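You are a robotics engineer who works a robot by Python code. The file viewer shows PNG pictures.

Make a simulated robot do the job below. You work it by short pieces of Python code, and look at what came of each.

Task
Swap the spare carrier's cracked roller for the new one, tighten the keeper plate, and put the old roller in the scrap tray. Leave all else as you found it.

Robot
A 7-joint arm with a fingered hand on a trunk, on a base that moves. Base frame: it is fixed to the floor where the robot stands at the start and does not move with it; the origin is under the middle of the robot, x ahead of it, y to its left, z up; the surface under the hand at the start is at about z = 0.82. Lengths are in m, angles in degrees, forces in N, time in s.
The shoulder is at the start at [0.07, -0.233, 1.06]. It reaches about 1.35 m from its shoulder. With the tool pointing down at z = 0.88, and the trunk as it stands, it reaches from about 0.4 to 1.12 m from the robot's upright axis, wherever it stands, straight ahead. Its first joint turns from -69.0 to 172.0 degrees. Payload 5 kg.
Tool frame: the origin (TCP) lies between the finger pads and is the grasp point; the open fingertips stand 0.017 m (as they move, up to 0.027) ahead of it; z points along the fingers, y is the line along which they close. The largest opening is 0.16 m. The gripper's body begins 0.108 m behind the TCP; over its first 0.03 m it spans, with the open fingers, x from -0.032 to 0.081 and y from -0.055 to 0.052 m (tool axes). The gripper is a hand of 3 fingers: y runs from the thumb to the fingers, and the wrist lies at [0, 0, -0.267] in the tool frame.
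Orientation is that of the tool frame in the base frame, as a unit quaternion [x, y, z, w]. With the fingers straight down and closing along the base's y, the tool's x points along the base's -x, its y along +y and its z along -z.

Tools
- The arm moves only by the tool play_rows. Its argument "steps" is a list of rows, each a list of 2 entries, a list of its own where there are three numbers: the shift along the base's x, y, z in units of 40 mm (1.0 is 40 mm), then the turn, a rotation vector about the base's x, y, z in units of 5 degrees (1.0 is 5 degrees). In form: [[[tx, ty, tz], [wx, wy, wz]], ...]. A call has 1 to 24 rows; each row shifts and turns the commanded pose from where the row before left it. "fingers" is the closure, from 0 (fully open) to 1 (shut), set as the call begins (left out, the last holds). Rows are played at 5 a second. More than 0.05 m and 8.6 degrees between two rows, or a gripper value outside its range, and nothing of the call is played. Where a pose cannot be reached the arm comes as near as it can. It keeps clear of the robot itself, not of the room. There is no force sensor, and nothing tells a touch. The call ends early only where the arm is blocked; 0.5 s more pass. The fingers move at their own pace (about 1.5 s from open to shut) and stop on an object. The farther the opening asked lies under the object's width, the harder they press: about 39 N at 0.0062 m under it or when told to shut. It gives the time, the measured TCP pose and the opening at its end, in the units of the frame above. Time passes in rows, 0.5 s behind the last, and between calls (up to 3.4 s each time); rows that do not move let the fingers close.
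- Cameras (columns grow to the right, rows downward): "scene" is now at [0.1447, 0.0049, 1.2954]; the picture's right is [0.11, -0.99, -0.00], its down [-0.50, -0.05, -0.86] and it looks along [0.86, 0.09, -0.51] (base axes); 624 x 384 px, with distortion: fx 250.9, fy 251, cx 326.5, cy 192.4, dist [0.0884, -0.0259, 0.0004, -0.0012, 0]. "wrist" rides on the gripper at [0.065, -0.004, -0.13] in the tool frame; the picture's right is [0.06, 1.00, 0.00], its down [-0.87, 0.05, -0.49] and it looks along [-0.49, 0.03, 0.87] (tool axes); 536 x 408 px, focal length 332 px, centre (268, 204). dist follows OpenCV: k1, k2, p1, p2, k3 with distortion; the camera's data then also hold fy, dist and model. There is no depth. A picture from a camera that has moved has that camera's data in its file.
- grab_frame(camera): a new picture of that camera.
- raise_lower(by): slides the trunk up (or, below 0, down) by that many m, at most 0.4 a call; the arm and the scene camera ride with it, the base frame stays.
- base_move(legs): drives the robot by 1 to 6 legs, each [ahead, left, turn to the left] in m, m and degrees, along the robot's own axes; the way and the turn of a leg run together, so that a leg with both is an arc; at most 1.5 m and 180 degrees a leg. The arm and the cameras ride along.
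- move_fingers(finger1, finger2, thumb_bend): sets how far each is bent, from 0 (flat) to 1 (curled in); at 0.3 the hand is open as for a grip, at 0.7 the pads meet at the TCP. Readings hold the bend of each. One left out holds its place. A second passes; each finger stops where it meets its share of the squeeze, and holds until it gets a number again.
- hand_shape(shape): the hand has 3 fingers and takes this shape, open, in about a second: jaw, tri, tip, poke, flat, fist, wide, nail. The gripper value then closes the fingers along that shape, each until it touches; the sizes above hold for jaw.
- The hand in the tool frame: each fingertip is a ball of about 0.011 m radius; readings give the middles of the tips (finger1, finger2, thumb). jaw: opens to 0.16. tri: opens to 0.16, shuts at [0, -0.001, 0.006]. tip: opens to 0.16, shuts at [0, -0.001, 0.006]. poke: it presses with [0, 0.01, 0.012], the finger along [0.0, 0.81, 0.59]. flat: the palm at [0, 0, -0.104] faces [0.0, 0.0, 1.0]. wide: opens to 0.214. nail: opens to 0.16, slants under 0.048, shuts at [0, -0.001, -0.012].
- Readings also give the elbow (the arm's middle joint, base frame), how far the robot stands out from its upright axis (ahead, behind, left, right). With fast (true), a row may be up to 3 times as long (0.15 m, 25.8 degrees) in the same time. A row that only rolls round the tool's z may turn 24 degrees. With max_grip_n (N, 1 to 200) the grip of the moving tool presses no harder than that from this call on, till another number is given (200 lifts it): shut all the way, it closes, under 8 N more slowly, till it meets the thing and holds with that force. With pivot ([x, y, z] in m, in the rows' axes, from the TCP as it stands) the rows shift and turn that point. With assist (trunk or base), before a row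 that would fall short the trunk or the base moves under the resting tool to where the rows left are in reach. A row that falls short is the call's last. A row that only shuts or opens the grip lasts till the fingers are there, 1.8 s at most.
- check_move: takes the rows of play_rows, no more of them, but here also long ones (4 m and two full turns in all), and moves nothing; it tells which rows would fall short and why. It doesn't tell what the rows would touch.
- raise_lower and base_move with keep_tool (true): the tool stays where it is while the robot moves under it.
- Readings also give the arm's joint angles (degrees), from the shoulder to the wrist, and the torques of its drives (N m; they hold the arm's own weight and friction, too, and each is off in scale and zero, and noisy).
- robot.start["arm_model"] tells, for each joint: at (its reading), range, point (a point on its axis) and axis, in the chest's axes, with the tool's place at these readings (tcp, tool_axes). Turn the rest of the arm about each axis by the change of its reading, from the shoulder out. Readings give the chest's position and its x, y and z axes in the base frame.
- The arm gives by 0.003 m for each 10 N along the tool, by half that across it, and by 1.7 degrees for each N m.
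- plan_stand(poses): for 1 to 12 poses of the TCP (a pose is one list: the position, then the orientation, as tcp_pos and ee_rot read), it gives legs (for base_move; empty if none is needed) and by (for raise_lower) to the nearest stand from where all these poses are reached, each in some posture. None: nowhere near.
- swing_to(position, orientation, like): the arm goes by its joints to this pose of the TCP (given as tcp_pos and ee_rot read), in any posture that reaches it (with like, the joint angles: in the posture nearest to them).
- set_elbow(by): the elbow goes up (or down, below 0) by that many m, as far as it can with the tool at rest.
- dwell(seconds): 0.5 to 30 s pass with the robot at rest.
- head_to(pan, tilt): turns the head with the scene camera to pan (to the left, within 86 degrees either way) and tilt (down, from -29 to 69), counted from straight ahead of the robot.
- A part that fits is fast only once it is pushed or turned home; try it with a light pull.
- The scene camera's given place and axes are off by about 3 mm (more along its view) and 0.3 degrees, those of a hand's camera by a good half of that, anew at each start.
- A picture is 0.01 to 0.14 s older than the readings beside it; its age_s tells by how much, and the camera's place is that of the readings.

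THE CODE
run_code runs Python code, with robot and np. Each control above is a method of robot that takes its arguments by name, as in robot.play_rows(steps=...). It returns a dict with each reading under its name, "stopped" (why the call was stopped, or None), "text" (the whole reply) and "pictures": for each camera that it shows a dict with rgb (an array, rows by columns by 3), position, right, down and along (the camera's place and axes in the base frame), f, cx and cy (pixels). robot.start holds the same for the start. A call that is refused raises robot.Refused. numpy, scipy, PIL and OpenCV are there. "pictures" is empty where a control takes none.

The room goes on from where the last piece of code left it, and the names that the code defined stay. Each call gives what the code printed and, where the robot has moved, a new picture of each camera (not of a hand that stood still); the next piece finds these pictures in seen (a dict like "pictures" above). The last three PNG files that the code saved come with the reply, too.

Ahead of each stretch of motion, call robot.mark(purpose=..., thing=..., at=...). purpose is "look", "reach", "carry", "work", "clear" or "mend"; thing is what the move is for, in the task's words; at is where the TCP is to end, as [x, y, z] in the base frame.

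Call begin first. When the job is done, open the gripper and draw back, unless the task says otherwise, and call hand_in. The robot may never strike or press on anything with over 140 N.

Request:
begin()

```text
The code runs in /workdir/runs/start0.
time: 0.0
tcp_pos: [0.664, -0.2019, 1.0878]
ee_rot: [0.0, 1.0, 0.001, -0.001]
gripper_width: 0.16
shape: jaw
bend: [0.3, 0.3, 0.3]
fingertips: [[0.0152, 0.0898, 0.007], [-0.0149, 0.09, 0.0072], [-0.0001, -0.0915, 0.0053]]
joint angles: [143.8, 34.6, -118.0, 107.9, -83.7, 42.0, 64.6]
joint torques: [37.97, -11.84, 14.16, -11.09, -0.01, 0.08, 0.14]
elbow: [0.3715, -0.5256, 1.4357]
trunk travel left (down, up): [-0.45, 0.49]
robot x, y, heading: [-0.0002, -0.0009, 0.1]
stands out: [0.729, 0.28, 0.28, 0.624]
chest position: [0.0044, -0.0036, 1.0597]
chest axes: [[1.0, 0.0, -0.0037], [0.0, 1.0, 0.0037], [0.0037, -0.0037, 1.0]]
head pan, tilt: [6.1, 30.2]
at 0 s; pictures: scene, wrist
```

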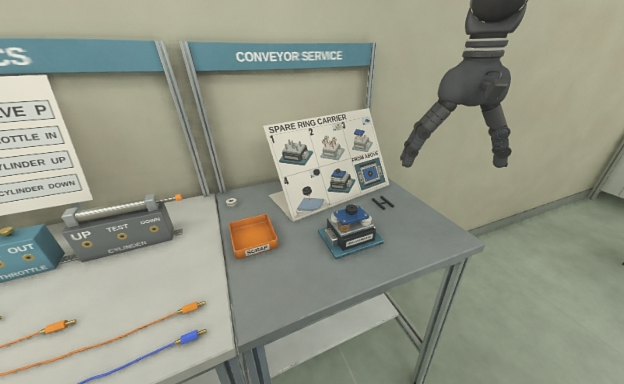

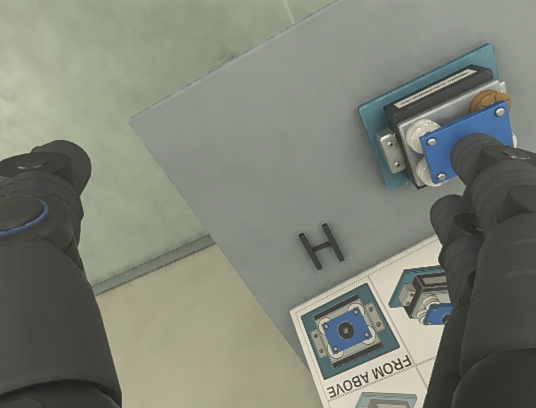

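```python
from PIL import Image
import cv2
print(robot.start.keys())
for k,v in robot.start.items():
    if k not in('pictures','text'): print(k,v)
P=robot.start['pictures']
for c in P:
    print(c,{k:v for k,v in P[c].items() if k!='rgb'})
def crop(img,box,s,name):
    im=Image.fromarray(img).crop(box)
    im=im.resize((im.width*s,im.height*s),Image.LANCZOS); im.save(name)
crop(P['scene']['rgb'],(250,100,410,230),7,'a.png')
crop(P['scene']['rgb'],(210,180,410,275),6,'b.png')
crop(P['wrist']['rgb'],(280,20,536,408),3,'c.png')
```

```text
dict_keys(['stopped', 'text', 'time', 'tcp_pos', 'ee_rot', 'gripper_width', 'shape', 'bend', 'fingertips', 'joint angles', 'joint torques', 'elbow', 'trunk travel left (down, up)', 'robot x, y, heading', 'stands out', 'chest position', 'chest axes', 'head pan, tilt', 'pictures', 'arm_model'])
stopped None
time 0.0
tcp_pos [0.664, -0.2019, 1.0878]
ee_rot [0.0, 1.0, 0.001, -0.001]
gripper_width 0.16
shape jaw
bend [0.3, 0.3, 0.3]
fingertips [[0.0152, 0.0898, 0.007], [-0.0149, 0.09, 0.0072], [-0.0001, -0.0915, 0.0053]]
joint angles [143.8, 34.6, -118.0, 107.9, -83.7, 42.0, 64.6]
joint torques [37.97, -11.84, 14.16, -11.09, -0.01, 0.08, 0.14]
elbow [0.3715, -0.5256, 1.4357]
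trunk travel left (down, up) [-0.45, 0.49]
robot x, y, heading [-0.0002, -0.0009, 0.1]
stands out [0.729, 0.28, 0.28, 0.624]
chest position [0.0044, -0.0036, 1.0597]
chest axes [[1.0, 0.0, -0.0037], [0.0, 1.0, 0.0037], [0.0037, -0.0037, 1.0]]
head pan, tilt [6.1, 30.2]
arm_model {'at': [143.82, 34.64, -117.98, 107.94, -83.71, 41.96, 64.63], 'range': [[-66.0, 170.0], [-23.0, 147.0], [-147.0, 147.0], [2.0, 144.0], [-84.0, 84.0], [-115.0, 115.0], [-172.0, 172.0]], 'point': [[0.0661, -0.1414, 0.0013], [0.0661, -0.2293, 0.0016], [0.1475, -0.3247, 0.1142], [0.3629, -0.5198, 0.3816], [0.5971, -0.1643, 0.3714], [0.6545, -0.1917, 0.3019], [0.6548, -0.1921, 0.2469]], 'axis': [[0.0, -1.0, 0.0037], [0.8093, -0.0022, -0.5874], [0.4833, -0.5659, 0.6679], [-0.5581, 0.3887, 0.7331], [0.6675, -0.3145, 0.6749], [0.4288, 0.9034, -0.0031], [0.0064, -0.0064, -1.0]], 'slides': [False, False, False, False, False, False, False], 'tcp': [0.6562, -0.1934, 0.0352], 'tool_axes': [[-1.0, 0.0002, -0.0064], [0.0003, 1.0, -0.0064], [0.0064, -0.0064, -1.0]]}
scene {'position': array([0.1447, 0.0049, 1.2954]), 'right': array([ 0.1061, -0.9944, -0.004 ]), 'down': array([-0.5031, -0.0502, -0.8627]), 'along': array([ 0.8577,  0.0935, -0.5056]), 'f': 250.9, 'cx': 326.5, 'cy': 192.4, 'fy': 251.0, 'dist': array([ 0.0884, -0.0259,  0.0004, -0.0012,  0.    ]), 'model': 'radial', 'age_s': 0.031}
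wrist {'position': array([ 0.5986, -0.2056,  1.2178]), 'right': array([-0.0626,  0.9981,  0.0024]), 'down': array([0.8702, 0.0535, 0.4899]), 'along': array([ 0.4888,  0.0328, -0.8718]), 'f': 332.3, 'cx': 268.0, 'cy': 204.0, 'age_s': 0.048}
at 0 s; pictures: a.png, b.png, c.png
```

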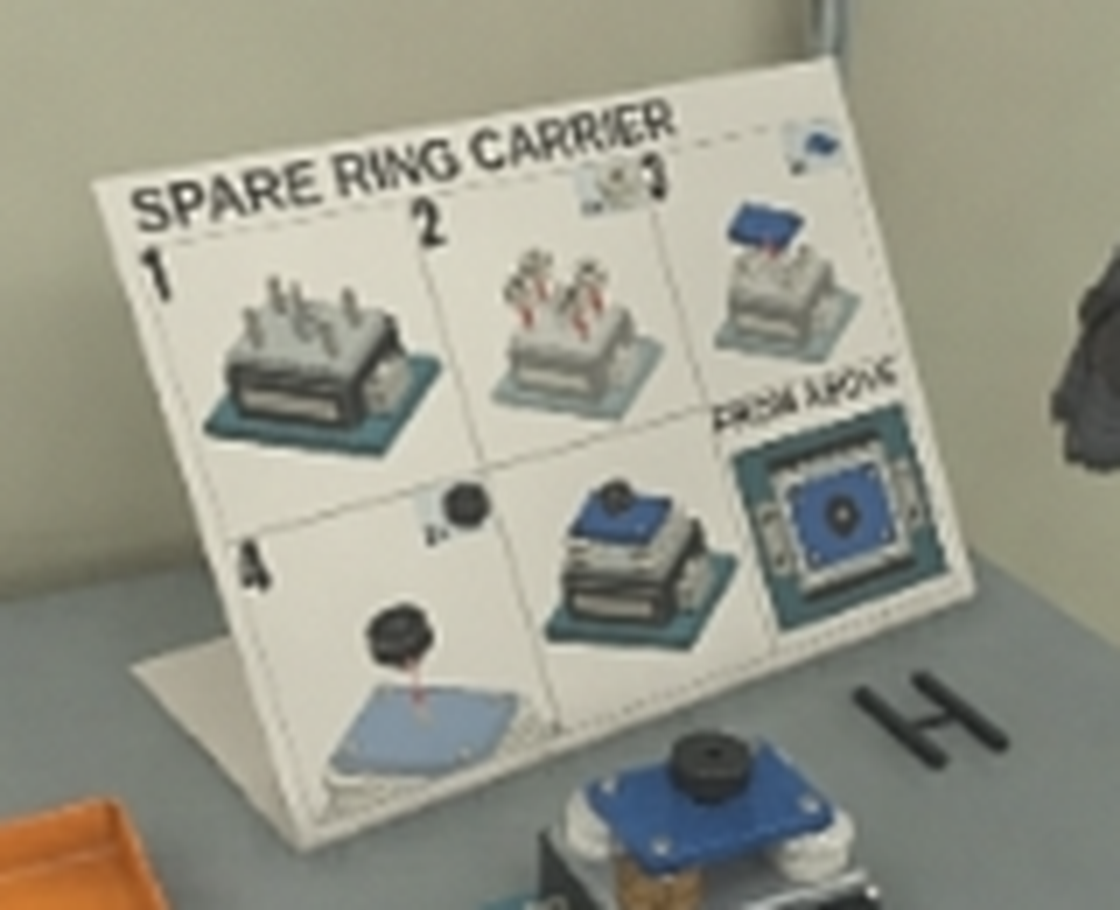

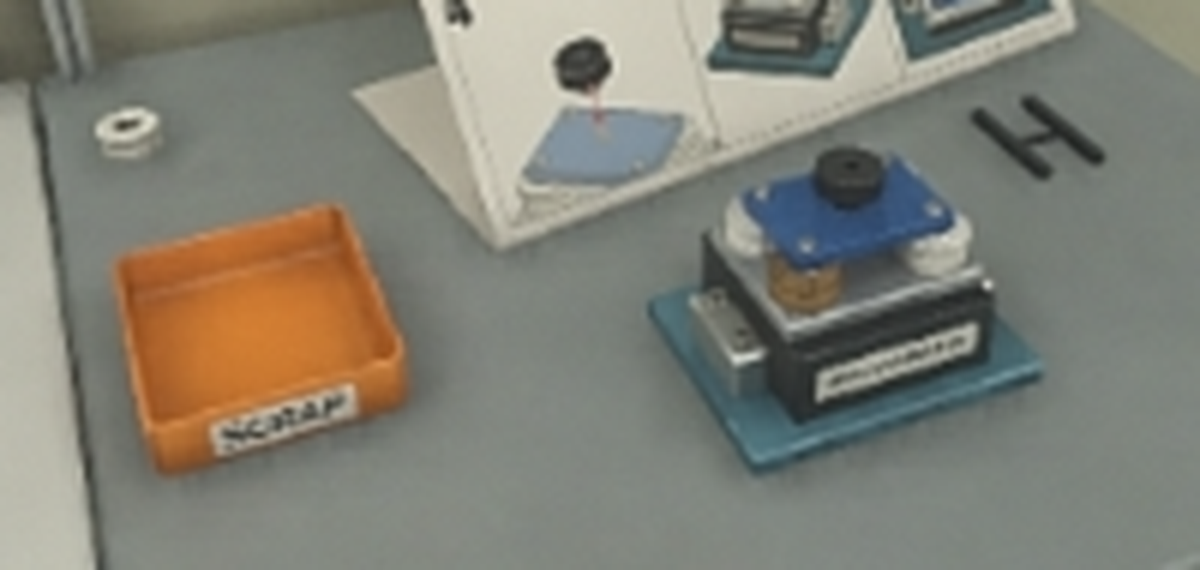

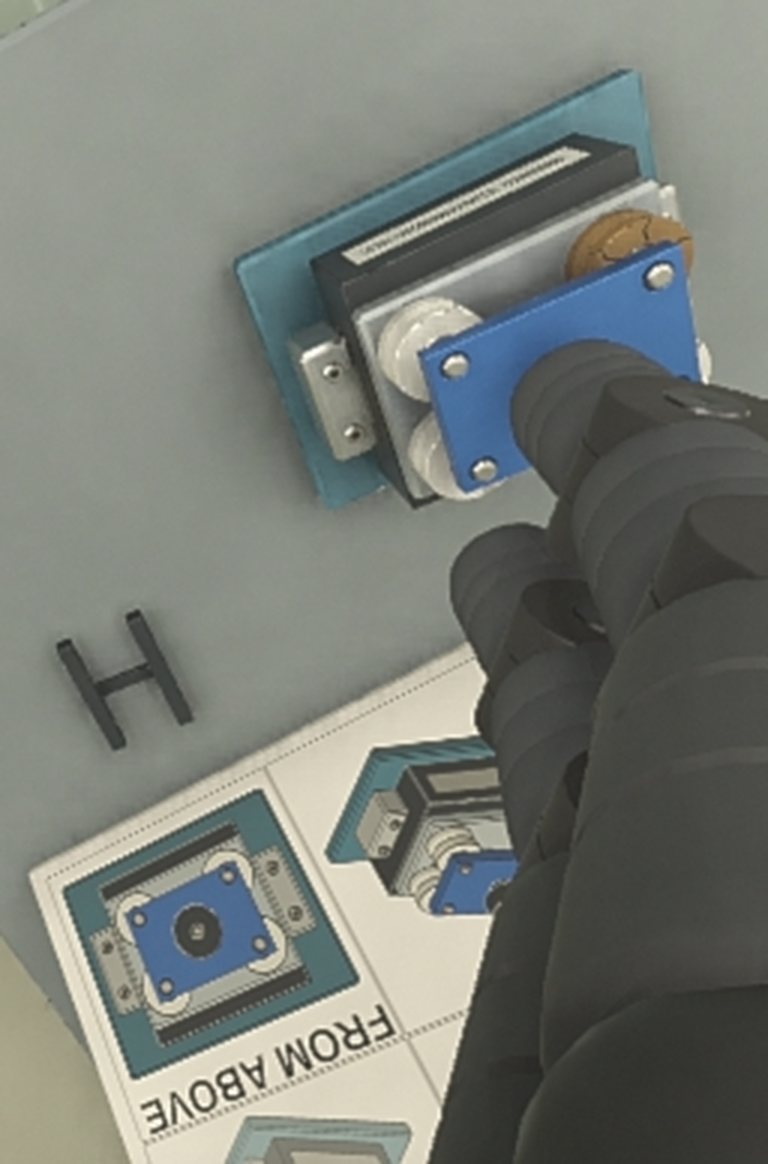

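```python
from scipy.spatial.transform import Rotation as Rot
from scipy.optimize import least_squares
np.set_printoptions(precision=4,suppress=True,linewidth=160)
def Rc(c):
    M=np.array([c['right'],c['down'],c['along']]).T
    u,s,vt=np.linalg.svd(M); return u@vt
def Kd(c):
    K=np.array([[c['f'],0,c['cx']],[0,c.get('fy',c['f']),c['cy']],[0,0,1.]])
    d=np.array(c['dist'],float) if 'dist' in c else np.zeros(5)
    return K,d
def ray(c,uv):
    K,d=Kd(c)
    p=cv2.undistortPointsIter(np.array([[uv]],float),K,d,None,None,(3,100,1e-10))[0,0]
    v=Rc(c)@np.array([p[0],p[1],1]); return np.array(c['position']),v/np.linalg.norm(v)
def onz(c,uv,z):
    o,v=ray(c,uv); return o+v*(z-o[2])/v[2]
def proj(c,X):
    X=np.atleast_2d(np.array(X,float)); K,d=Kd(c)
    Y=(X-np.array(c['position']))@Rc(c)
    return cv2.projectPoints(Y,np.zeros(3),np.zeros(3),K,d)[0][:,0]
def tri(obs):
    A=np.zeros((3,3));b=np.zeros(3)
    for c,uv in obs:
        o,v=ray(c,uv);M=np.eye(3)-np.outer(v,v);A+=M;b+=M@o
    X=np.linalg.solve(A,b)
    return X,[np.round(proj(c,X)[0]-uv,1) for c,uv in obs]
from PIL import ImageDraw
def zoom(c,box,s,name,pts=None,lines=None,grid=10,gam=1.0):
    img=c['rgb'] if isinstance(c,dict) else c
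    if gam!=1: img=(255*(img/255.)**gam).astype(np.uint8)
    im=Image.fromarray(img).crop(box)
    im=im.resize((im.width*s,im.height*s),Image.BICUBIC)
    d=ImageDraw.Draw(im)
    f=lambda p:((p[0]-box[0]+.5)*s,(p[1]-box[1]+.5)*s)
    if grid:
        for x in range((box[0]//grid+1)*grid,box[2],grid):
            X=f((x,0))[0]; d.line([(X,0),(X,8)],fill=(255,255,0)); d.text((X+2,8),str(x),fill=(255,255,0))
        for y in range((box[1]//grid+1)*grid,box[3],grid):
            Y=f((0,y))[1]; d.line([(0,Y),(8,Y)],fill=(255,255,0)); d.text((10,Y-5),str(y),fill=(255,255,0))
    if pts is not None:
        for p in pts:
            x,y=f(p); d.ellipse([x-2,y-2,x+2,y+2],fill=(255,0,0))
    if lines is not None:
        for L in lines: d.line([f(p) for p in L],fill=(255,0,255),width=1)
    im.save(name)
S0=P['scene'];W0=P['wrist']
zoom(S0,(310,192,400,262),12,'a.png')
zoom(W0,(350,35,520,200),7,'b.png')
zoom(W0,(285,210,360,280),10,'c.png')
```

```text
at 0 s; pictures: a.png, b.png, c.png
```

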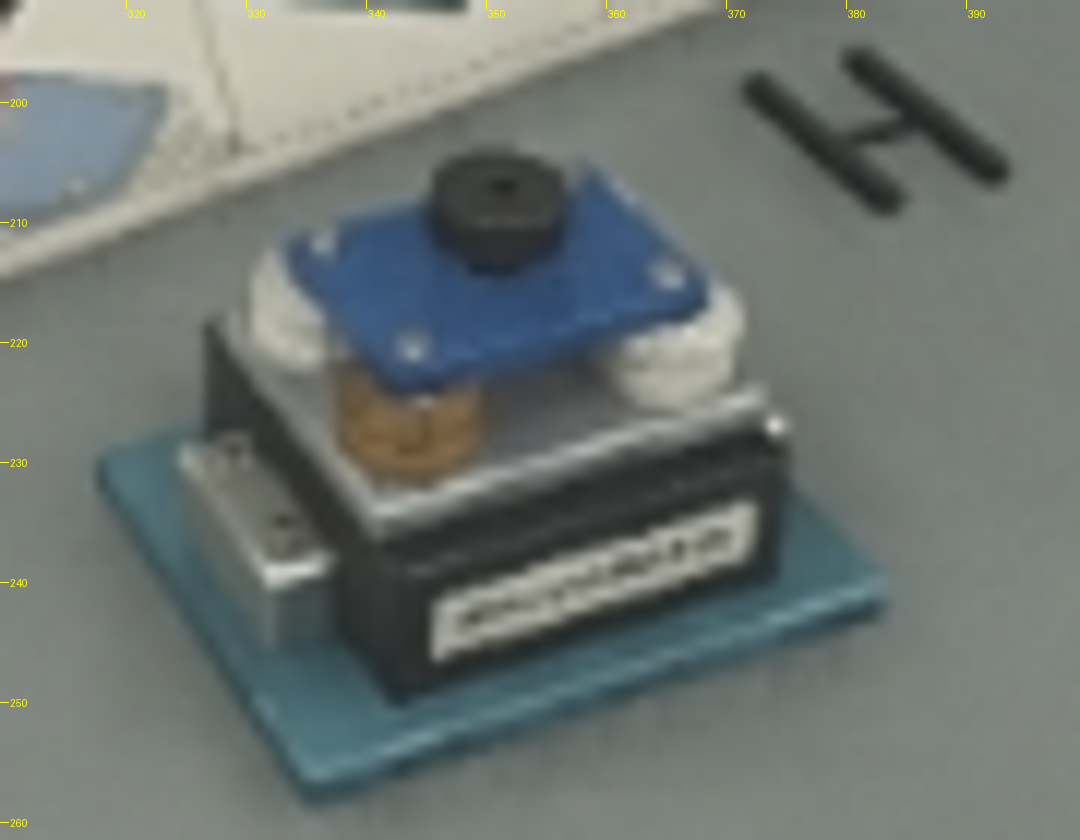

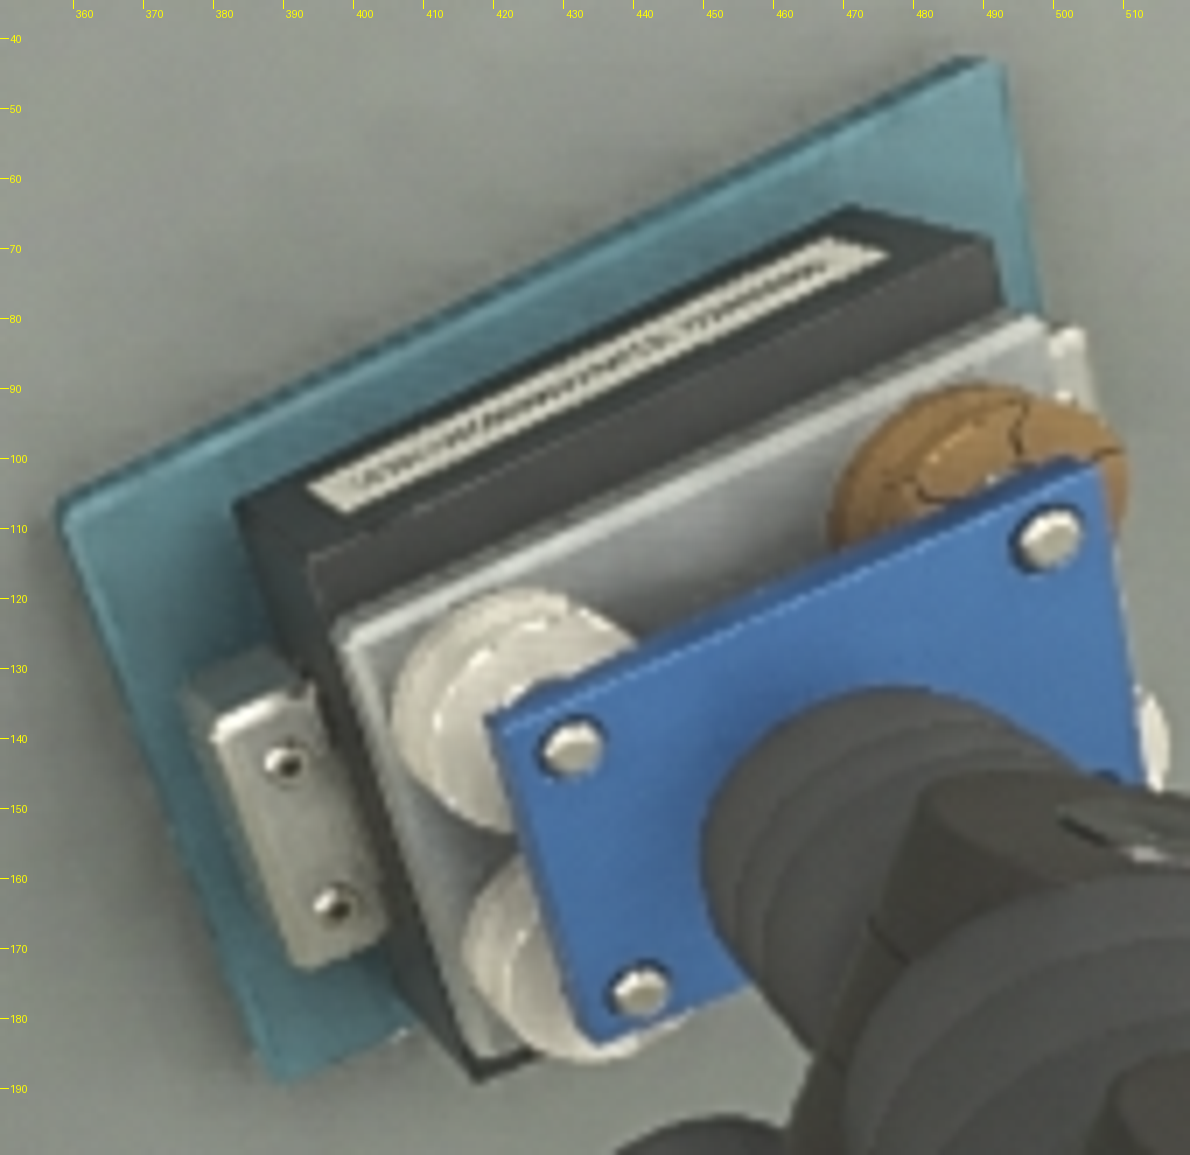

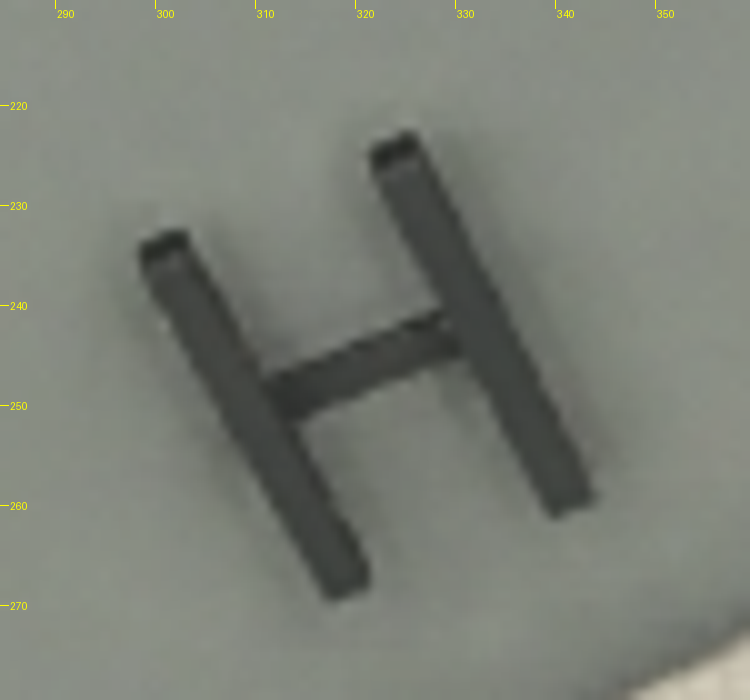

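```python
def zs(x,y): return (310+x/12-.5,192+y/12-.5)
def zw(x,y): return (350+x/7-.5,35+y/7-.5)
def zh(x,y): return (285+x/10-.5,210+y/10-.5)
pairs={'pinCr':(zs(413,346),zw(1050,538)),'pinNR':(zs(668,273),zw(573,748)),'pinFR':(zs(598,172),zw(641,992)),
'baseNL':(zs(312,780),zw(998,65)),'baseNR':(zs(886,585),zw(62,518)),
'plNL':(zs(392,385),zw(1100,465)),'plNR':(zs(712,292),zw(492,728)),
'H1n':(zs(893,203),zh(398,165)),'H2n':(zs(998,172),zh(168,262)),'H1f':(zs(755,82),zh(575,505)),'H2f':(zs(855,55),zh(350,590))}
X={}
for k,(a,b) in pairs.items():
    X[k],r=tri([(S0,np.array(a)),(W0,np.array(b))]); print(k,X[k],r)
print('pinFL',onz(S0,zs(322,243),X['pinCr'][2]))
for z in (0.90,0.91,0.92): print('nut',onz(S0,zs(500,186),z))
for z in (0.82,0.83,0.84): print('new',onz(S0,(231,200.5),z),'tray',onz(S0,(253,236),z))
print('table corner',tri([(S0,np.array((484,244.))),(W0,np.array((130,120.)))]))
zoom(S0,(215,185,295,265),12,'a.png')
```

```text
pinCr [0.6619 0.0156 0.9089] [array([0.6, 0.6]), array([2. , 1.4])]
pinNR [ 0.6941 -0.0389  0.9092] [array([0.6, 0.6]), array([1.8, 1.4])]
pinFR [ 0.7266 -0.0225  0.9144] [array([0.2, 0.2]), array([0.5, 0.4])]
baseNL [0.6089 0.0319 0.835 ] [array([0.6, 0.6]), array([1.8, 1.1])]
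baseNR [ 0.6841 -0.0935  0.834 ] [array([0.9, 0.6]), array([2. , 1.4])]
plNL [0.6525 0.0198 0.9059] [array([0.4, 0.5]), array([1.5, 1. ])]
plNR [ 0.6932 -0.0489  0.9054] [array([0.6, 0.6]), array([1.9, 1.4])]
H1n [ 0.8474 -0.1092  0.83  ] [array([0.4, 0.3]), array([0.9, 0.8])]
H2n [ 0.8655 -0.1393  0.8304] [array([0.4, 0.3]), array([1. , 0.8])]
H1f [ 0.9045 -0.0747  0.8315] [array([0.3, 0.4]), array([0.9, 0.8])]
H2f [ 0.9235 -0.1051  0.8308] [array([0.4, 0.4]), array([1., 1.])]
pinFL [0.7006 0.0391 0.9089]
nut [ 0.7411 -0.0001  0.9   ]
nut [ 0.726 -0.     0.91 ]
nut [0.711  0.0001 0.92  ]
new [0.8619 0.4211 0.82  ] tray [0.684  0.2766 0.82  ]
new [0.8468 0.4124 0.83  ] tray [0.6727 0.2709 0.83  ]
new [0.8317 0.4036 0.84  ] tray [0.6613 0.2652 0.84  ]
table corner (array([ 0.716 , -0.3604,  0.8227]), [array([0.9, 0.1]), array([1.6, 0.6])])
at 0 s; pictures: a.png
```

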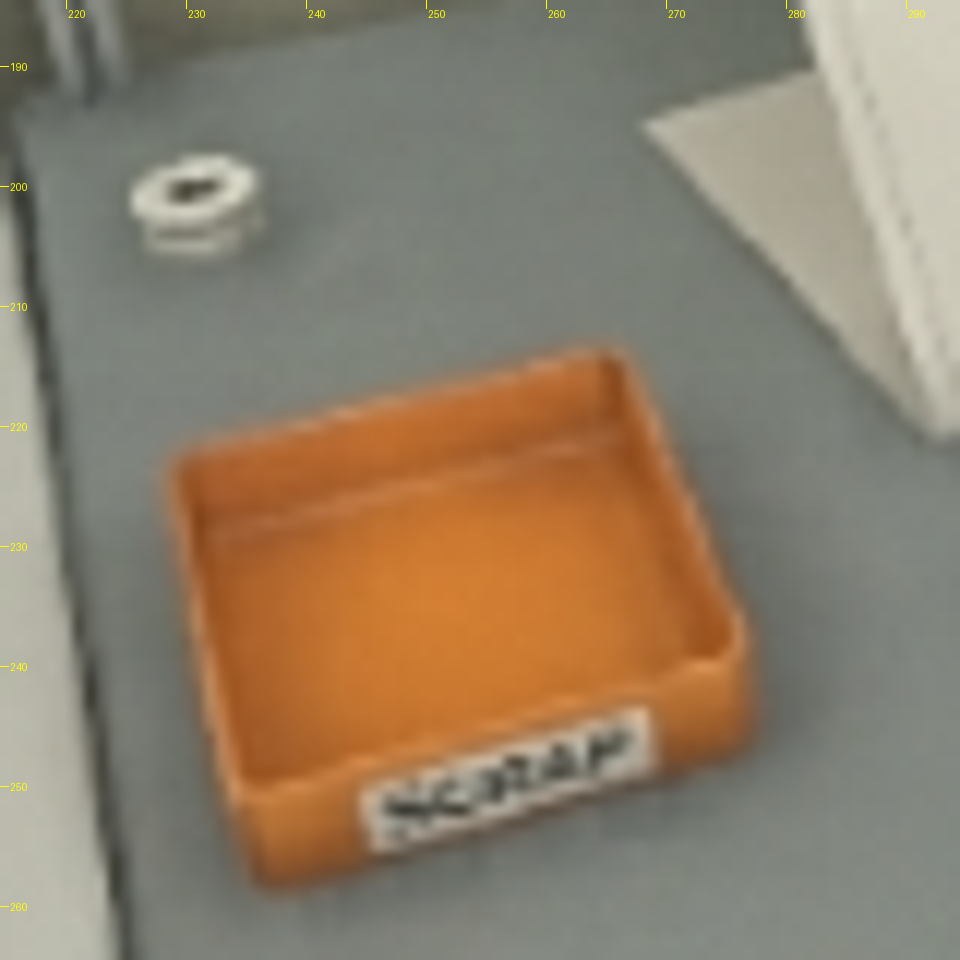

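```python
R0=Rot.from_quat([0,1,0,0])
def ori(yaw): return Rot.from_euler('z',yaw,degrees=True)*R0
def yaw_of(R):
    y=R.apply([0,1,0]); return np.degrees(np.arctan2(-y[0],y[1]))
cmd={'p':np.array(robot.start['tcp_pos'],float),'yaw':0.0,'R':Rot.from_quat(robot.start['ee_rot'])}
LOG=[]
def ease(n):
    if n<=2: return np.arange(1,n+1)/n
    w=np.minimum(np.minimum(np.arange(n)+.7,n-np.arange(n)-.3),2.2); return np.cumsum(w)/w.sum()
def mkrows(poses,start=None):
    p,R=(cmd['p'],cmd['R']) if start is None else start
    rows=[]
    for q,Q in poses:
        rows.append([((q-p)/0.04).tolist(),((Q*R.inv()).as_rotvec(degrees=True)/5).tolist()]); p,R=q,Q
    return rows
def path(way,vmax=0.04,wmax=8.0,n=None,smooth=0.0):
    """way: list of (pos,yaw). Eased polyline with rounded corners."""
    pts=np.array([np.r_[cmd['p'],cmd['yaw']]]+[np.r_[np.array(p,float),y] for p,y in way])
    seg=np.maximum(np.linalg.norm(np.diff(pts[:,:3],axis=0),axis=1)/vmax,np.abs(np.diff(pts[:,3]))/wmax)+1e-9
    s=np.r_[0,np.cumsum(seg)]
    if n is None:
        n=max(1,int(np.ceil(s[-1])))
        while np.diff(np.r_[0,ease(n)]).max()*s[-1]>1.001: n+=1
    u=ease(n)*s[-1]
    Q=np.array([np.interp(u,s,pts[:,k]) for k in range(4)]).T
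    return [(q[:3],q[3]) for q in Q]
def show(r):
    R=Rot.from_quat(r['ee_rot']); z=R.apply([0,0,1])
    print('t',r['time'],'stop',r['stopped'],'tcp',np.array(r['tcp_pos']),'err mm',np.round((np.array(r['tcp_pos'])-cmd['p'])*1e3,1),'yaw %.2f (cmd %.2f)'%(yaw_of(R),cmd['yaw']),'tilt',np.round(np.degrees(z[:2]),2),'w',r['gripper_width'])
    print('  tips',r['fingertips'],'bend',r['bend']); print('  q',r['joint angles'],'tau',r['joint torques'],'chest',r['chest position'])
def play(pl,**kw):
    global last
    poses=[(np.array(p,float),ori(y)) for p,y in pl]
    r=robot.play_rows(steps=mkrows(poses),**kw)
    cmd['p'],cmd['R']=poses[-1]; cmd['yaw']=pl[-1][1]
    last=r; LOG.append(r); show(r)
    if r['stopped']: print(r['text'])
    return r
def check(pl):
    r=robot.check_move(steps=mkrows([(np.array(p,float),ori(y)) for p,y in pl])); print(r['text'])
pl=path([((0.69,-0.01,1.02),-59)]); print(len(pl)); check(pl)
check(path([((0.69,-0.01,1.02),-59),((0.697,0,0.93),-100)]))
```

```text
10
every row is in reach
fingertips at the last pose, as now bent (base frame): [[0.759, 0.051, 1.014], [0.774, 0.025, 1.014], [0.611, -0.056, 1.017]]
would fall short: row 14, 15 (row 14: joint 5, 7 at its end (1 is at the shoulder); short by 0.012 m and 6.0 degrees; another posture of the arm reaches the last pose; with assist the robot looks for a place from which the rows are in reach)
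fingertips at the last pose, as now bent (base frame): [[0.787, 0.001, 0.924], [0.782, -0.029, 0.924], [0.605, 0.018, 0.926]]
at 0 s; pictures: scene, wrist
```

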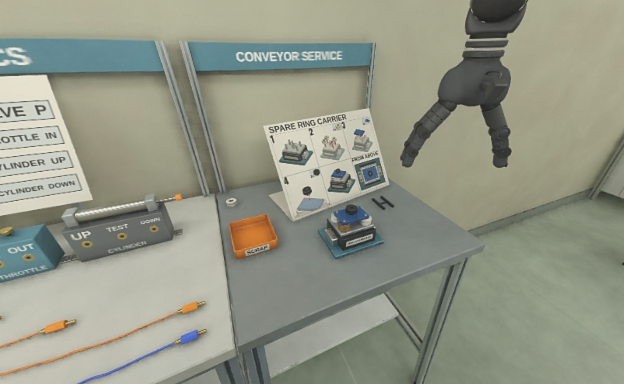

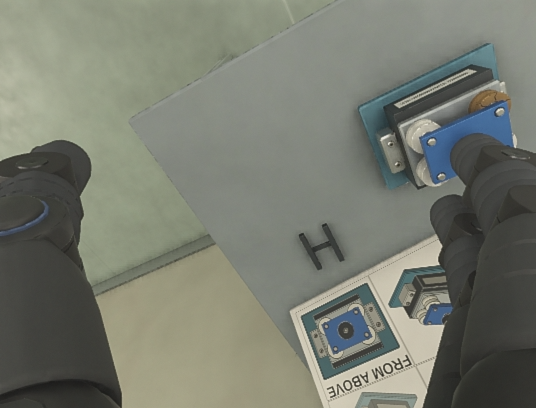

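```python
N=(0.697,0,0.925)
for y in (-70,-80,-90): 
    print(y); check([((0.69,-0.01,1.02),-59),(N,y)])
check([((0.69,-0.01,1.02),-59),(N,-70),(N,30),(N,130),(N,200),(N,240),(N,260),(N,280)])
print('H');check([((0.69,-0.01,1.02),-59),((0.885,-0.107,0.9),-59),((0.885,-0.107,0.84),-59)])
print('H');check([((0.69,-0.01,1.02),31),((0.885,-0.107,0.9),121),((0.885,-0.107,0.84),121)])
for y in (-59,0,31,76):
    print('new',y);check([((0.69,-0.01,1.0),y),((0.67,0.27,0.9),y),((0.84,0.41,0.9),y),((0.84,0.41,0.84),y)])
# card corners
for nm,uv in dict(bl=(293,221),br=(389,185),foot=(268,195)).items(): print(nm,onz(S0,uv,0.822))
bl=onz(S0,(293,221),0.822);br=onz(S0,(389,185),0.822)
for z in (0.95,0.98,1.0,1.03,1.05): print(z,onz(S0,(263,125),z),onz(S0,(369,108),z),np.linalg.norm(onz(S0,(263,125),z)-onz(S0,(369,108),z)),np.linalg.norm(bl-br))
```

```text
-70
every row is in reach
fingertips at the last pose, as now bent (base frame): [[0.776, 0.046, 0.919], [0.786, 0.018, 0.919], [0.61, -0.03, 0.921]]
-80
every row is in reach
fingertips at the last pose, as now bent (base frame): [[0.782, 0.032, 0.919], [0.787, 0.002, 0.919], [0.606, -0.014, 0.921]]
-90
every row is in reach
fingertips at the last pose, as now bent (base frame): [[0.786, 0.017, 0.919], [0.786, -0.013, 0.919], [0.604, 0.002, 0.921]]
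would fall short: row 8 (row 8: joint 3, 7 at its end (1 is at the shoulder); short by 0.001 m and 7.0 degrees; another posture of the arm reaches the last pose; with assist the robot looks for a place from which the rows are in reach)
fingertips at the last pose, as now bent (base frame): [[0.782, 0.032, 0.919], [0.787, 0.002, 0.919], [0.606, -0.014, 0.921]]
H
every row is in reach
fingertips at the last pose, as now bent (base frame): [[0.954, -0.046, 0.834], [0.969, -0.072, 0.834], [0.805, -0.153, 0.836]]
H
every row is in reach
fingertips at the last pose, as now bent (base frame): [[0.815, -0.165, 0.834], [0.799, -0.139, 0.834], [0.963, -0.058, 0.836]]
new -59
would fall short: row 3, 4 (row 3: joint 2, 5 at its end (1 is at the shoulder); short by 0.056 m and 0.0 degrees; no clear posture reaches the last pose from here; it does with the base 0.1 m ahead and 0.0 to the left; it does with the tool turned by [13.0, 8.0, 0.0] degrees about the base axes; with assist the robot looks for a place from which the rows are in reach)
fingertips at the last pose, as now bent (base frame): [[0.909, 0.471, 0.834], [0.924, 0.445, 0.834], [0.76, 0.364, 0.836]]
new 0
would fall short: row 3, 4 (row 3: joint 2, 5 at its end (1 is at the shoulder); short by 0.056 m and 0.0 degrees; no clear posture reaches the last pose from here; it does with the base 0.1 m ahead and 0.0 to the left; it does with the tool turned by [15.0, 0.0, 0.0] degrees about the base axes; with assist the robot looks for a place from which the rows are in reach)
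fingertips at the last pose, as now bent (base frame): [[0.824, 0.502, 0.834], [0.854, 0.502, 0.834], [0.839, 0.32, 0.836]]
new 31
would fall short: row 3, 4 (row 3: the arm would meet the robot's body; short by 0.075 m and 0.0 degrees; no clear posture reaches the last pose from here; it does with the base 0.1 m ahead and 0.0 to the left; it does with the tool turned by [13.0, 8.0, 0.0] degrees about the base axes; with assist the robot looks for a place from which the rows are in reach)
fingertips at the last pose, as now bent (base frame): [[0.78, 0.481, 0.834], [0.806, 0.496, 0.834], [0.887, 0.333, 0.836]]
new 76
would fall short: row 3, 4 (row 3: the arm would meet the robot's body; short by 0.077 m and 0.0 degrees; no clear posture reaches the last pose from here; it does with the base 0.1 m ahead and 0.0 to the left; it does with the tool turned by [13.0, 8.0, 0.0] degrees about the base axes; with assist the robot looks for a place from which the rows are in reach)
fingertips at the last pose, as now bent (base frame): [[0.748, 0.419, 0.834], [0.755, 0.448, 0.834], [0.928, 0.389, 0.836]]
bl [0.762  0.1777 0.822 ]
br [ 1.0288 -0.1442  0.822 ]
foot [0.9079 0.3032 0.822 ]
0.95 [1.3539 0.4504 0.95  ] [ 1.7871 -0.0841  0.95  ] 0.6880481947503032 0.4180820697251885
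0.98 [1.2489 0.4117 0.98  ] [ 1.6445 -0.0764  0.98  ] 0.6282872050499295 0.4180820697251885
1.0 [1.1789 0.3859 1.    ] [ 1.5494 -0.0712  1.    ] 0.5884465452496803 0.4180820697251885
1.03 [1.0738 0.3472 1.03  ] [ 1.4067 -0.0635  1.03  ] 0.5286855555493066 0.4180820697251885
1.05 [1.0038 0.3214 1.05  ] [ 1.3116 -0.0584  1.05  ] 0.4888448957490575 0.4180820697251885
at 0 s; pictures: scene, wrist
```

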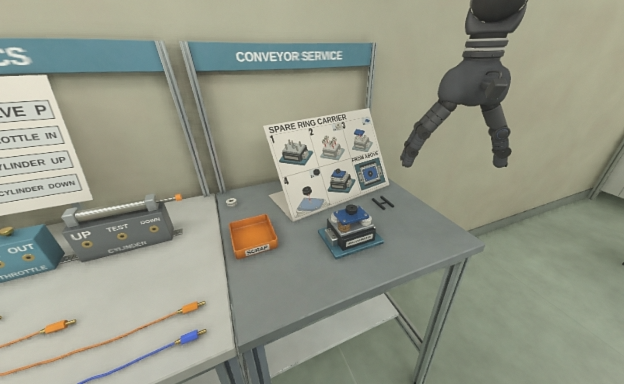

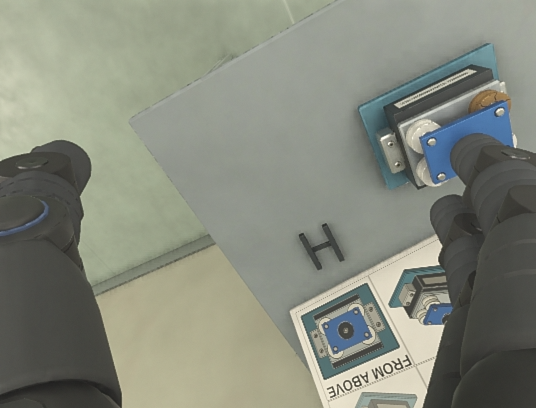

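```python
def pose(p,y): return list(map(float,p))+ori(y).as_quat().tolist()
poses=[pose(N,-59),pose(N,121),pose((0.885,-0.107,0.835),-59),pose((0.84,0.41,0.835),0),pose((0.84,0.41,0.93),0),pose((0.67,0.27,0.85),0)]
print(robot.plan_stand(poses=poses)['text'])
AM=robot.start['arm_model']
AX=np.array(AM['axis']);AX/=np.linalg.norm(AX,axis=1)[:,None];PT=np.array(AM['point']);Q0=np.array(AM['at']);RG=np.array(AM['range'])
T0=np.array(AM['tool_axes']).T
def fk(q):
    R=np.eye(3);t=np.zeros(3);el=None
    for i in range(7):
        Ri=Rot.from_rotvec(AX[i]*np.radians(q[i]-Q0[i])).as_matrix()
        t=t+R@(PT[i]-Ri@PT[i]);R=R@Ri
        if i==3: el=R@PT[3]+t
    return R@np.array(AM['tcp'])+t,R@T0,el
def ik(p,yaw,stand,q0,h=1.06):
    Rb=Rot.from_euler('z',stand[2],degrees=True)
    pc=Rb.inv().apply(np.array(p)-np.array([stand[0],stand[1],h]));Rt=(Rb.inv()*ori(yaw)).as_matrix()
    mid=RG.mean(1);hw=(RG[:,1]-RG[:,0])/2
    def f(q):
        a,R,_=fk(q);return np.r_[(a-pc)*100,Rot.from_matrix(R@Rt.T).as_rotvec()*30,0.05*((q-mid)/hw)[:6]**3,(q-q0)*1e-4]
    s=least_squares(f,np.clip(q0,RG[:,0]+.1,RG[:,1]-.1),bounds=(RG[:,0],RG[:,1]));return s.x,np.abs(s.fun[:6]).max()
for st,h in [((0,0,0),1.06),((0,0,31),1.06),((0,0,31),1.2),((-0.03,0.08,31),1.06),((-0.03,0.08,31),1.2)]:
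    print(st,h)
    for nm,p,y in [('N',N,0),('H',(0.885,-0.107,0.835),-59),('new',(0.84,0.41,0.835),31),('tray',(0.67,0.27,0.85),31)]:
        q,e=ik(p,y,st,Q0,h);print('  ',nm,np.round(q),round(e,3),fk(q)[2])
for uv in [(484,250),(240,350),(238,356),(130,384),(420,383),(262,383),(455,265)]: print(uv,onz(S0,uv,0.82))
```

```text
legs: [[0.075, 0.15, 0.0]]
by: 0.0
(0, 0, 0) 1.06
   N [ 131.   18. -120.  107.  -64.   33.   86.] 0.0 [ 0.488  -0.368   0.3476]
   H [ 119.   18. -127.   82.  -67.   31.  121.] 0.0 [ 0.5525 -0.3701  0.2474]
   new [ 105.  -23. -104.   42.  -82.   24.   35.] 2.052 [0.5527 0.0242 0.1274]
   tray [ 123.   -7. -114.   91.  -61.   32.   68.] 0.0 [ 0.5398 -0.1274  0.2882]
(0, 0, 31) 1.06
   N [ 144.   54. -132.  123.  -78.   27.   92.] 0.0 [ 0.2931 -0.6642  0.2777]
   H [ 133.   60. -136.  100.  -80.   19.  123.] 0.0 [ 0.3056 -0.7023  0.1908]
   new [ 117.   12. -129.   72.  -67.   35.   58.] 0.0 [ 0.5715 -0.3167  0.2335]
   tray [ 126.   28. -123.  110.  -66.   25.   78.] 0.0 [ 0.4921 -0.4625  0.2862]
(0, 0, 31) 1.2
   N [ 127.   58. -128.  125.  -75.   13.   94.] 0.0 [ 0.3388 -0.6866  0.1843]
   H [ 114.   64. -125.  100.  -75.    8.  124.] 0.0 [ 0.3254 -0.7198  0.0967]
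   new [ 105.   14. -124.   71.  -66.   24.   58.] 0.0 [ 0.604  -0.3328  0.1312]
   tray [ 112.   29. -121.  110.  -64.   12.   78.] 0.0 [ 0.543  -0.469   0.1804]
(-0.03, 0.08, 31) 1.06
   N [ 150.   61. -138.  121.  -83.   26.   81.] 0.0 [ 0.2392 -0.7062  0.2454]
   H [ 135.   65. -138.   95.  -83.   17.  113.] 0.0 [ 0.2702 -0.7263  0.1696]
   new [ 118.   20. -129.   77.  -68.   32.   55.] 0.0 [ 0.5517 -0.3885  0.2376]
   tray [ 128.   36. -125.  113.  -68.   23.   73.] 0.0 [ 0.453  -0.5333  0.2749]
(-0.03, 0.08, 31) 1.2
   N [ 131.   66. -130.  124.  -80.   12.   84.] 0.0 [ 0.2721 -0.7319  0.1494]
   H [ 114.   69. -125.   95.  -78.    8.  114.] 0.0 [ 0.2838 -0.7425  0.0795]
   new [ 106.   22. -124.   76.  -66.   21.   55.] 0.0 [ 0.5837 -0.4059  0.135 ]
   tray [ 113.   37. -123.  113.  -66.   10.   73.] 0.0 [ 0.5017 -0.5433  0.1706]
(484, 250) [ 0.6952 -0.3506  0.82  ]
(240, 350) [0.3847 0.187  0.82  ]
(238, 356) [0.3751 0.1864 0.82  ]
(130, 384) [0.323  0.3388 0.82  ]
(420, 383) [ 0.3673 -0.12    0.82  ]
(262, 383) [0.3404 0.1314 0.82  ]
(455, 265) [ 0.6315 -0.2596  0.82  ]
at 0 s; pictures: scene, wrist
```

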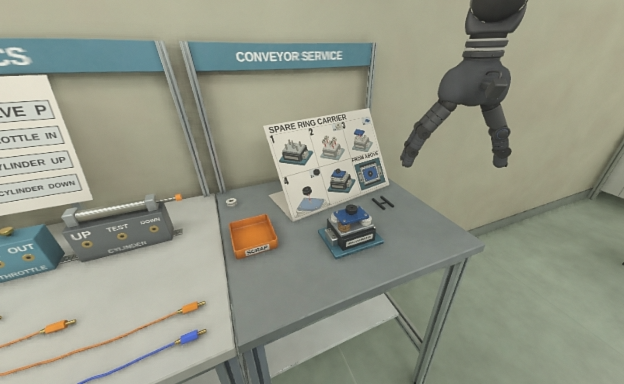

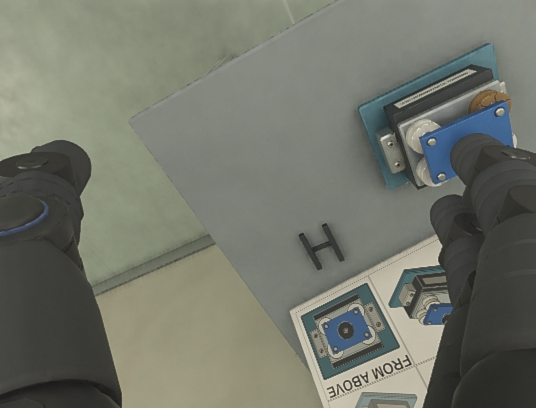

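```python
for st,h in [((0,0,17),1.06),((0,0,20),1.06),((0,0,23),1.06),((0,0,26),1.06)]:
    print(st,h)
    for nm,p,y in [('N',N,0),('Nup',(0.697,0,1.02),0),('H',(0.885,-0.107,0.835),-59),('Hup',(0.885,-0.107,0.96),-59),('new',(0.84,0.41,0.835),31),('newup',(0.84,0.41,0.95),31),('tray',(0.67,0.27,0.85),31)]:
        q,e=ik(p,y,st,Q0,h);print('  ',nm,np.round(q),round(e,3),fk(q)[2])
```

```text
(0, 0, 17) 1.06
   N [ 136.   37. -126.  116.  -70.   30.   90.] 0.0 [ 0.4065 -0.5409  0.3239]
   Nup [ 145.   34. -128.  112.  -71.   39.   87.] 0.0 [ 0.3628 -0.5192  0.3822]
   H [ 124.   40. -131.   93.  -72.   25.  124.] 0.0 [ 0.4483 -0.571   0.2341]
   Hup [ 135.   36. -137.   90.  -74.   35.  120.] 0.0 [ 0.4161 -0.5355  0.3188]
   new [ 115.   -8. -128.   58.  -66.   42.   52.] 0.0 [ 0.5777 -0.1257  0.2123]
   newup [ 123.  -11. -135.   55.  -65.   56.   51.] 0.0 [ 0.5371 -0.0978  0.2805]
   tray [ 123.   12. -119.  102.  -62.   28.   75.] 0.0 [ 0.5394 -0.3088  0.2958]
(0, 0, 20) 1.06
   N [ 137.   40. -127.  118.  -71.   29.   91.] 0.0 [ 0.3855 -0.5693  0.3166]
   Nup [ 146.   37. -129.  114.  -73.   38.   87.] 0.0 [ 0.3432 -0.546   0.3755]
   H [ 126.   45. -132.   95.  -73.   23.  124.] 0.0 [ 0.4216 -0.6024  0.2281]
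   Hup [ 137.   40. -138.   92.  -75.   34.  121.] 0.0 [ 0.3917 -0.5662  0.3136]
   new [ 115.   -3. -128.   61.  -66.   41.   54.] 0.0 [ 0.5819 -0.1672  0.2184]
   newup [ 123.   -6. -134.   58.  -66.   53.   52.] 0.0 [ 0.5426 -0.1386  0.2872]
   tray [ 124.   15. -120.  103.  -63.   27.   75.] 0.0 [ 0.5331 -0.3419  0.2951]
(0, 0, 23) 1.06
   N [ 139.   44. -128.  119.  -73.   29.   91.] 0.0 [ 0.3626 -0.5968  0.3081]
   Nup [ 148.   41. -131.  115.  -74.   38.   87.] 0.0 [ 0.322  -0.5719  0.3677]
   H [ 127.   49. -133.   97.  -74.   22.  124.] 0.0 [ 0.3927 -0.6321  0.2206]
   Hup [ 139.   43. -140.   93.  -77.   33.  121.] 0.0 [ 0.3653 -0.5955  0.307 ]
   new [ 115.    1. -128.   64.  -66.   39.   55.] 0.0 [ 0.5829 -0.2084  0.2237]
   newup [ 124.   -2. -134.   61.  -67.   51.   53.] 0.0 [ 0.5449 -0.1794  0.2934]
   tray [ 124.   18. -121.  105.  -63.   27.   76.] 0.0 [ 0.5247 -0.375   0.2937]
(0, 0, 26) 1.06
   N [ 141.   48. -130.  121.  -74.   28.   92.] 0.0 [ 0.3379 -0.6231  0.2981]
   Nup [ 150.   44. -133.  117.  -76.   38.   88.] 0.0 [ 0.2991 -0.5967  0.3588]
   H [ 129.   53. -134.   98.  -76.   21.  124.] 0.0 [ 0.3616 -0.66    0.2114]
   Hup [ 142.   47. -141.   95.  -79.   32.  121.] 0.0 [ 0.337  -0.6232  0.2989]
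   new [ 116.    5. -128.   67.  -66.   37.   56.] 0.0 [ 0.581  -0.2493  0.2282]
   newup [ 124.    2. -134.   64.  -67.   49.   54.] 0.0 [ 0.5441 -0.2199  0.2987]
   tray [ 125.   22. -121.  107.  -64.   26.   77.] 0.0 [ 0.5143 -0.408   0.2915]
at 0 s; pictures: none, as the robot has not moved
```

```python
robot.mark(purpose='reach',thing="keeper plate's thumb nut",at=[0.694,0.013,1.088])
r=robot.base_move(legs=[[0,0,18]]);print(r['text'])
cmd['p']=np.array(r['tcp_pos']);cmd['R']=Rot.from_quat(r['ee_rot']);cmd['yaw']=yaw_of(cmd['R']);show(r);last=r
```

```text
time: 1.4
tcp_pos: [0.6931, 0.0115, 1.0886]
ee_rot: [-0.156, 0.988, 0.001, -0.001]
gripper_width: 0.1601
shape: jaw
bend: [0.3, 0.3, 0.3]
fingertips: [[0.0152, 0.0892, 0.0062], [-0.0141, 0.0892, 0.0062], [-0.0001, -0.0915, 0.0053]]
joint angles: [143.9, 34.7, -118.0, 108.0, -83.8, 42.0, 64.6]
joint torques: [37.65, -12.49, 14.68, -11.4, 0.15, 0.02, 0.22]
elbow: [0.5113, -0.3871, 1.4395]
trunk travel left (down, up): [-0.45, 0.49]
robot x, y, heading: [-0.0024, -0.0023, 17.9]
stands out: [0.728, 0.28, 0.28, 0.625]
chest position: [0.0055, -0.0035, 1.0606]
chest axes: [[0.9511, 0.3088, -0.0035], [-0.3088, 0.9511, 0.0039], [0.0045, -0.0026, 1.0]]
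head pan, tilt: [6.1, 30.2]
t 1.4 stop None tcp [0.6931 0.0115 1.0886] err mm [0. 0. 0.] yaw 17.95 (cmd 17.95) tilt [-0.13  0.1 ] w 0.1601
  tips [[0.0152, 0.0892, 0.0062], [-0.0141, 0.0892, 0.0062], [-0.0001, -0.0915, 0.0053]] bend [0.3, 0.3, 0.3]
  q [143.9, 34.7, -118.0, 108.0, -83.8, 42.0, 64.6] tau [37.65, -12.49, 14.68, -11.4, 0.15, 0.02, 0.22] chest [0.0055, -0.0035, 1.0606]
at 1 s; pictures: scene, wrist
```

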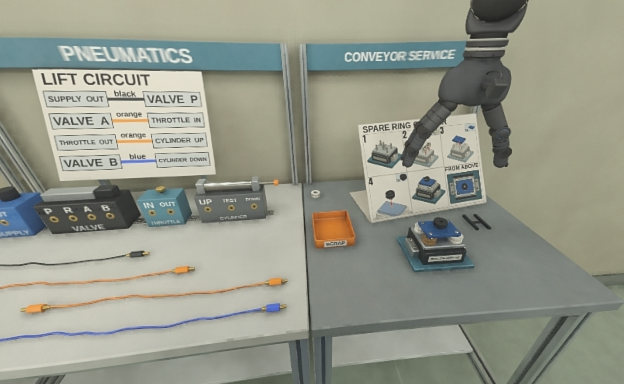

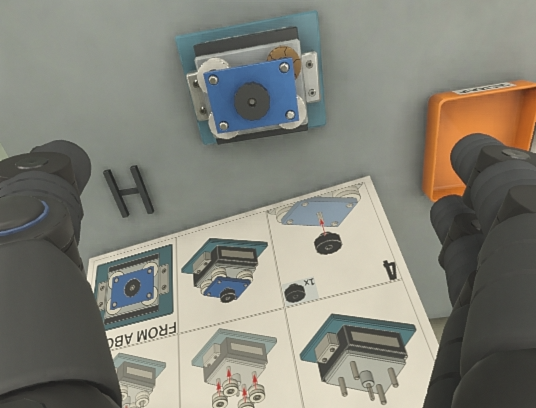

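```python
W1=seen['wrist'];S1=seen['scene'];r1=last
zoom(W1,(170,5,335,150),7,'a.png')
Image.fromarray(W1['rgb']).crop((180,180,440,408)).rotate(180).resize((260*5,228*5),Image.LANCZOS).save('b.png')
zoom(S1,(392,205,500,275),11,'c.png')
print({k:v for k,v in W1.items() if k!='rgb'})
```

```text
{'position': array([ 0.6328, -0.0124,  1.2184]), 'right': array([-0.3679,  0.9299,  0.0013]), 'down': array([0.8109, 0.3202, 0.4898]), 'along': array([ 0.455 ,  0.1812, -0.8718]), 'f': 332.3, 'cx': 268.0, 'cy': 204.0, 'age_s': 0.029}
at 1 s; pictures: a.png, b.png, c.png
```

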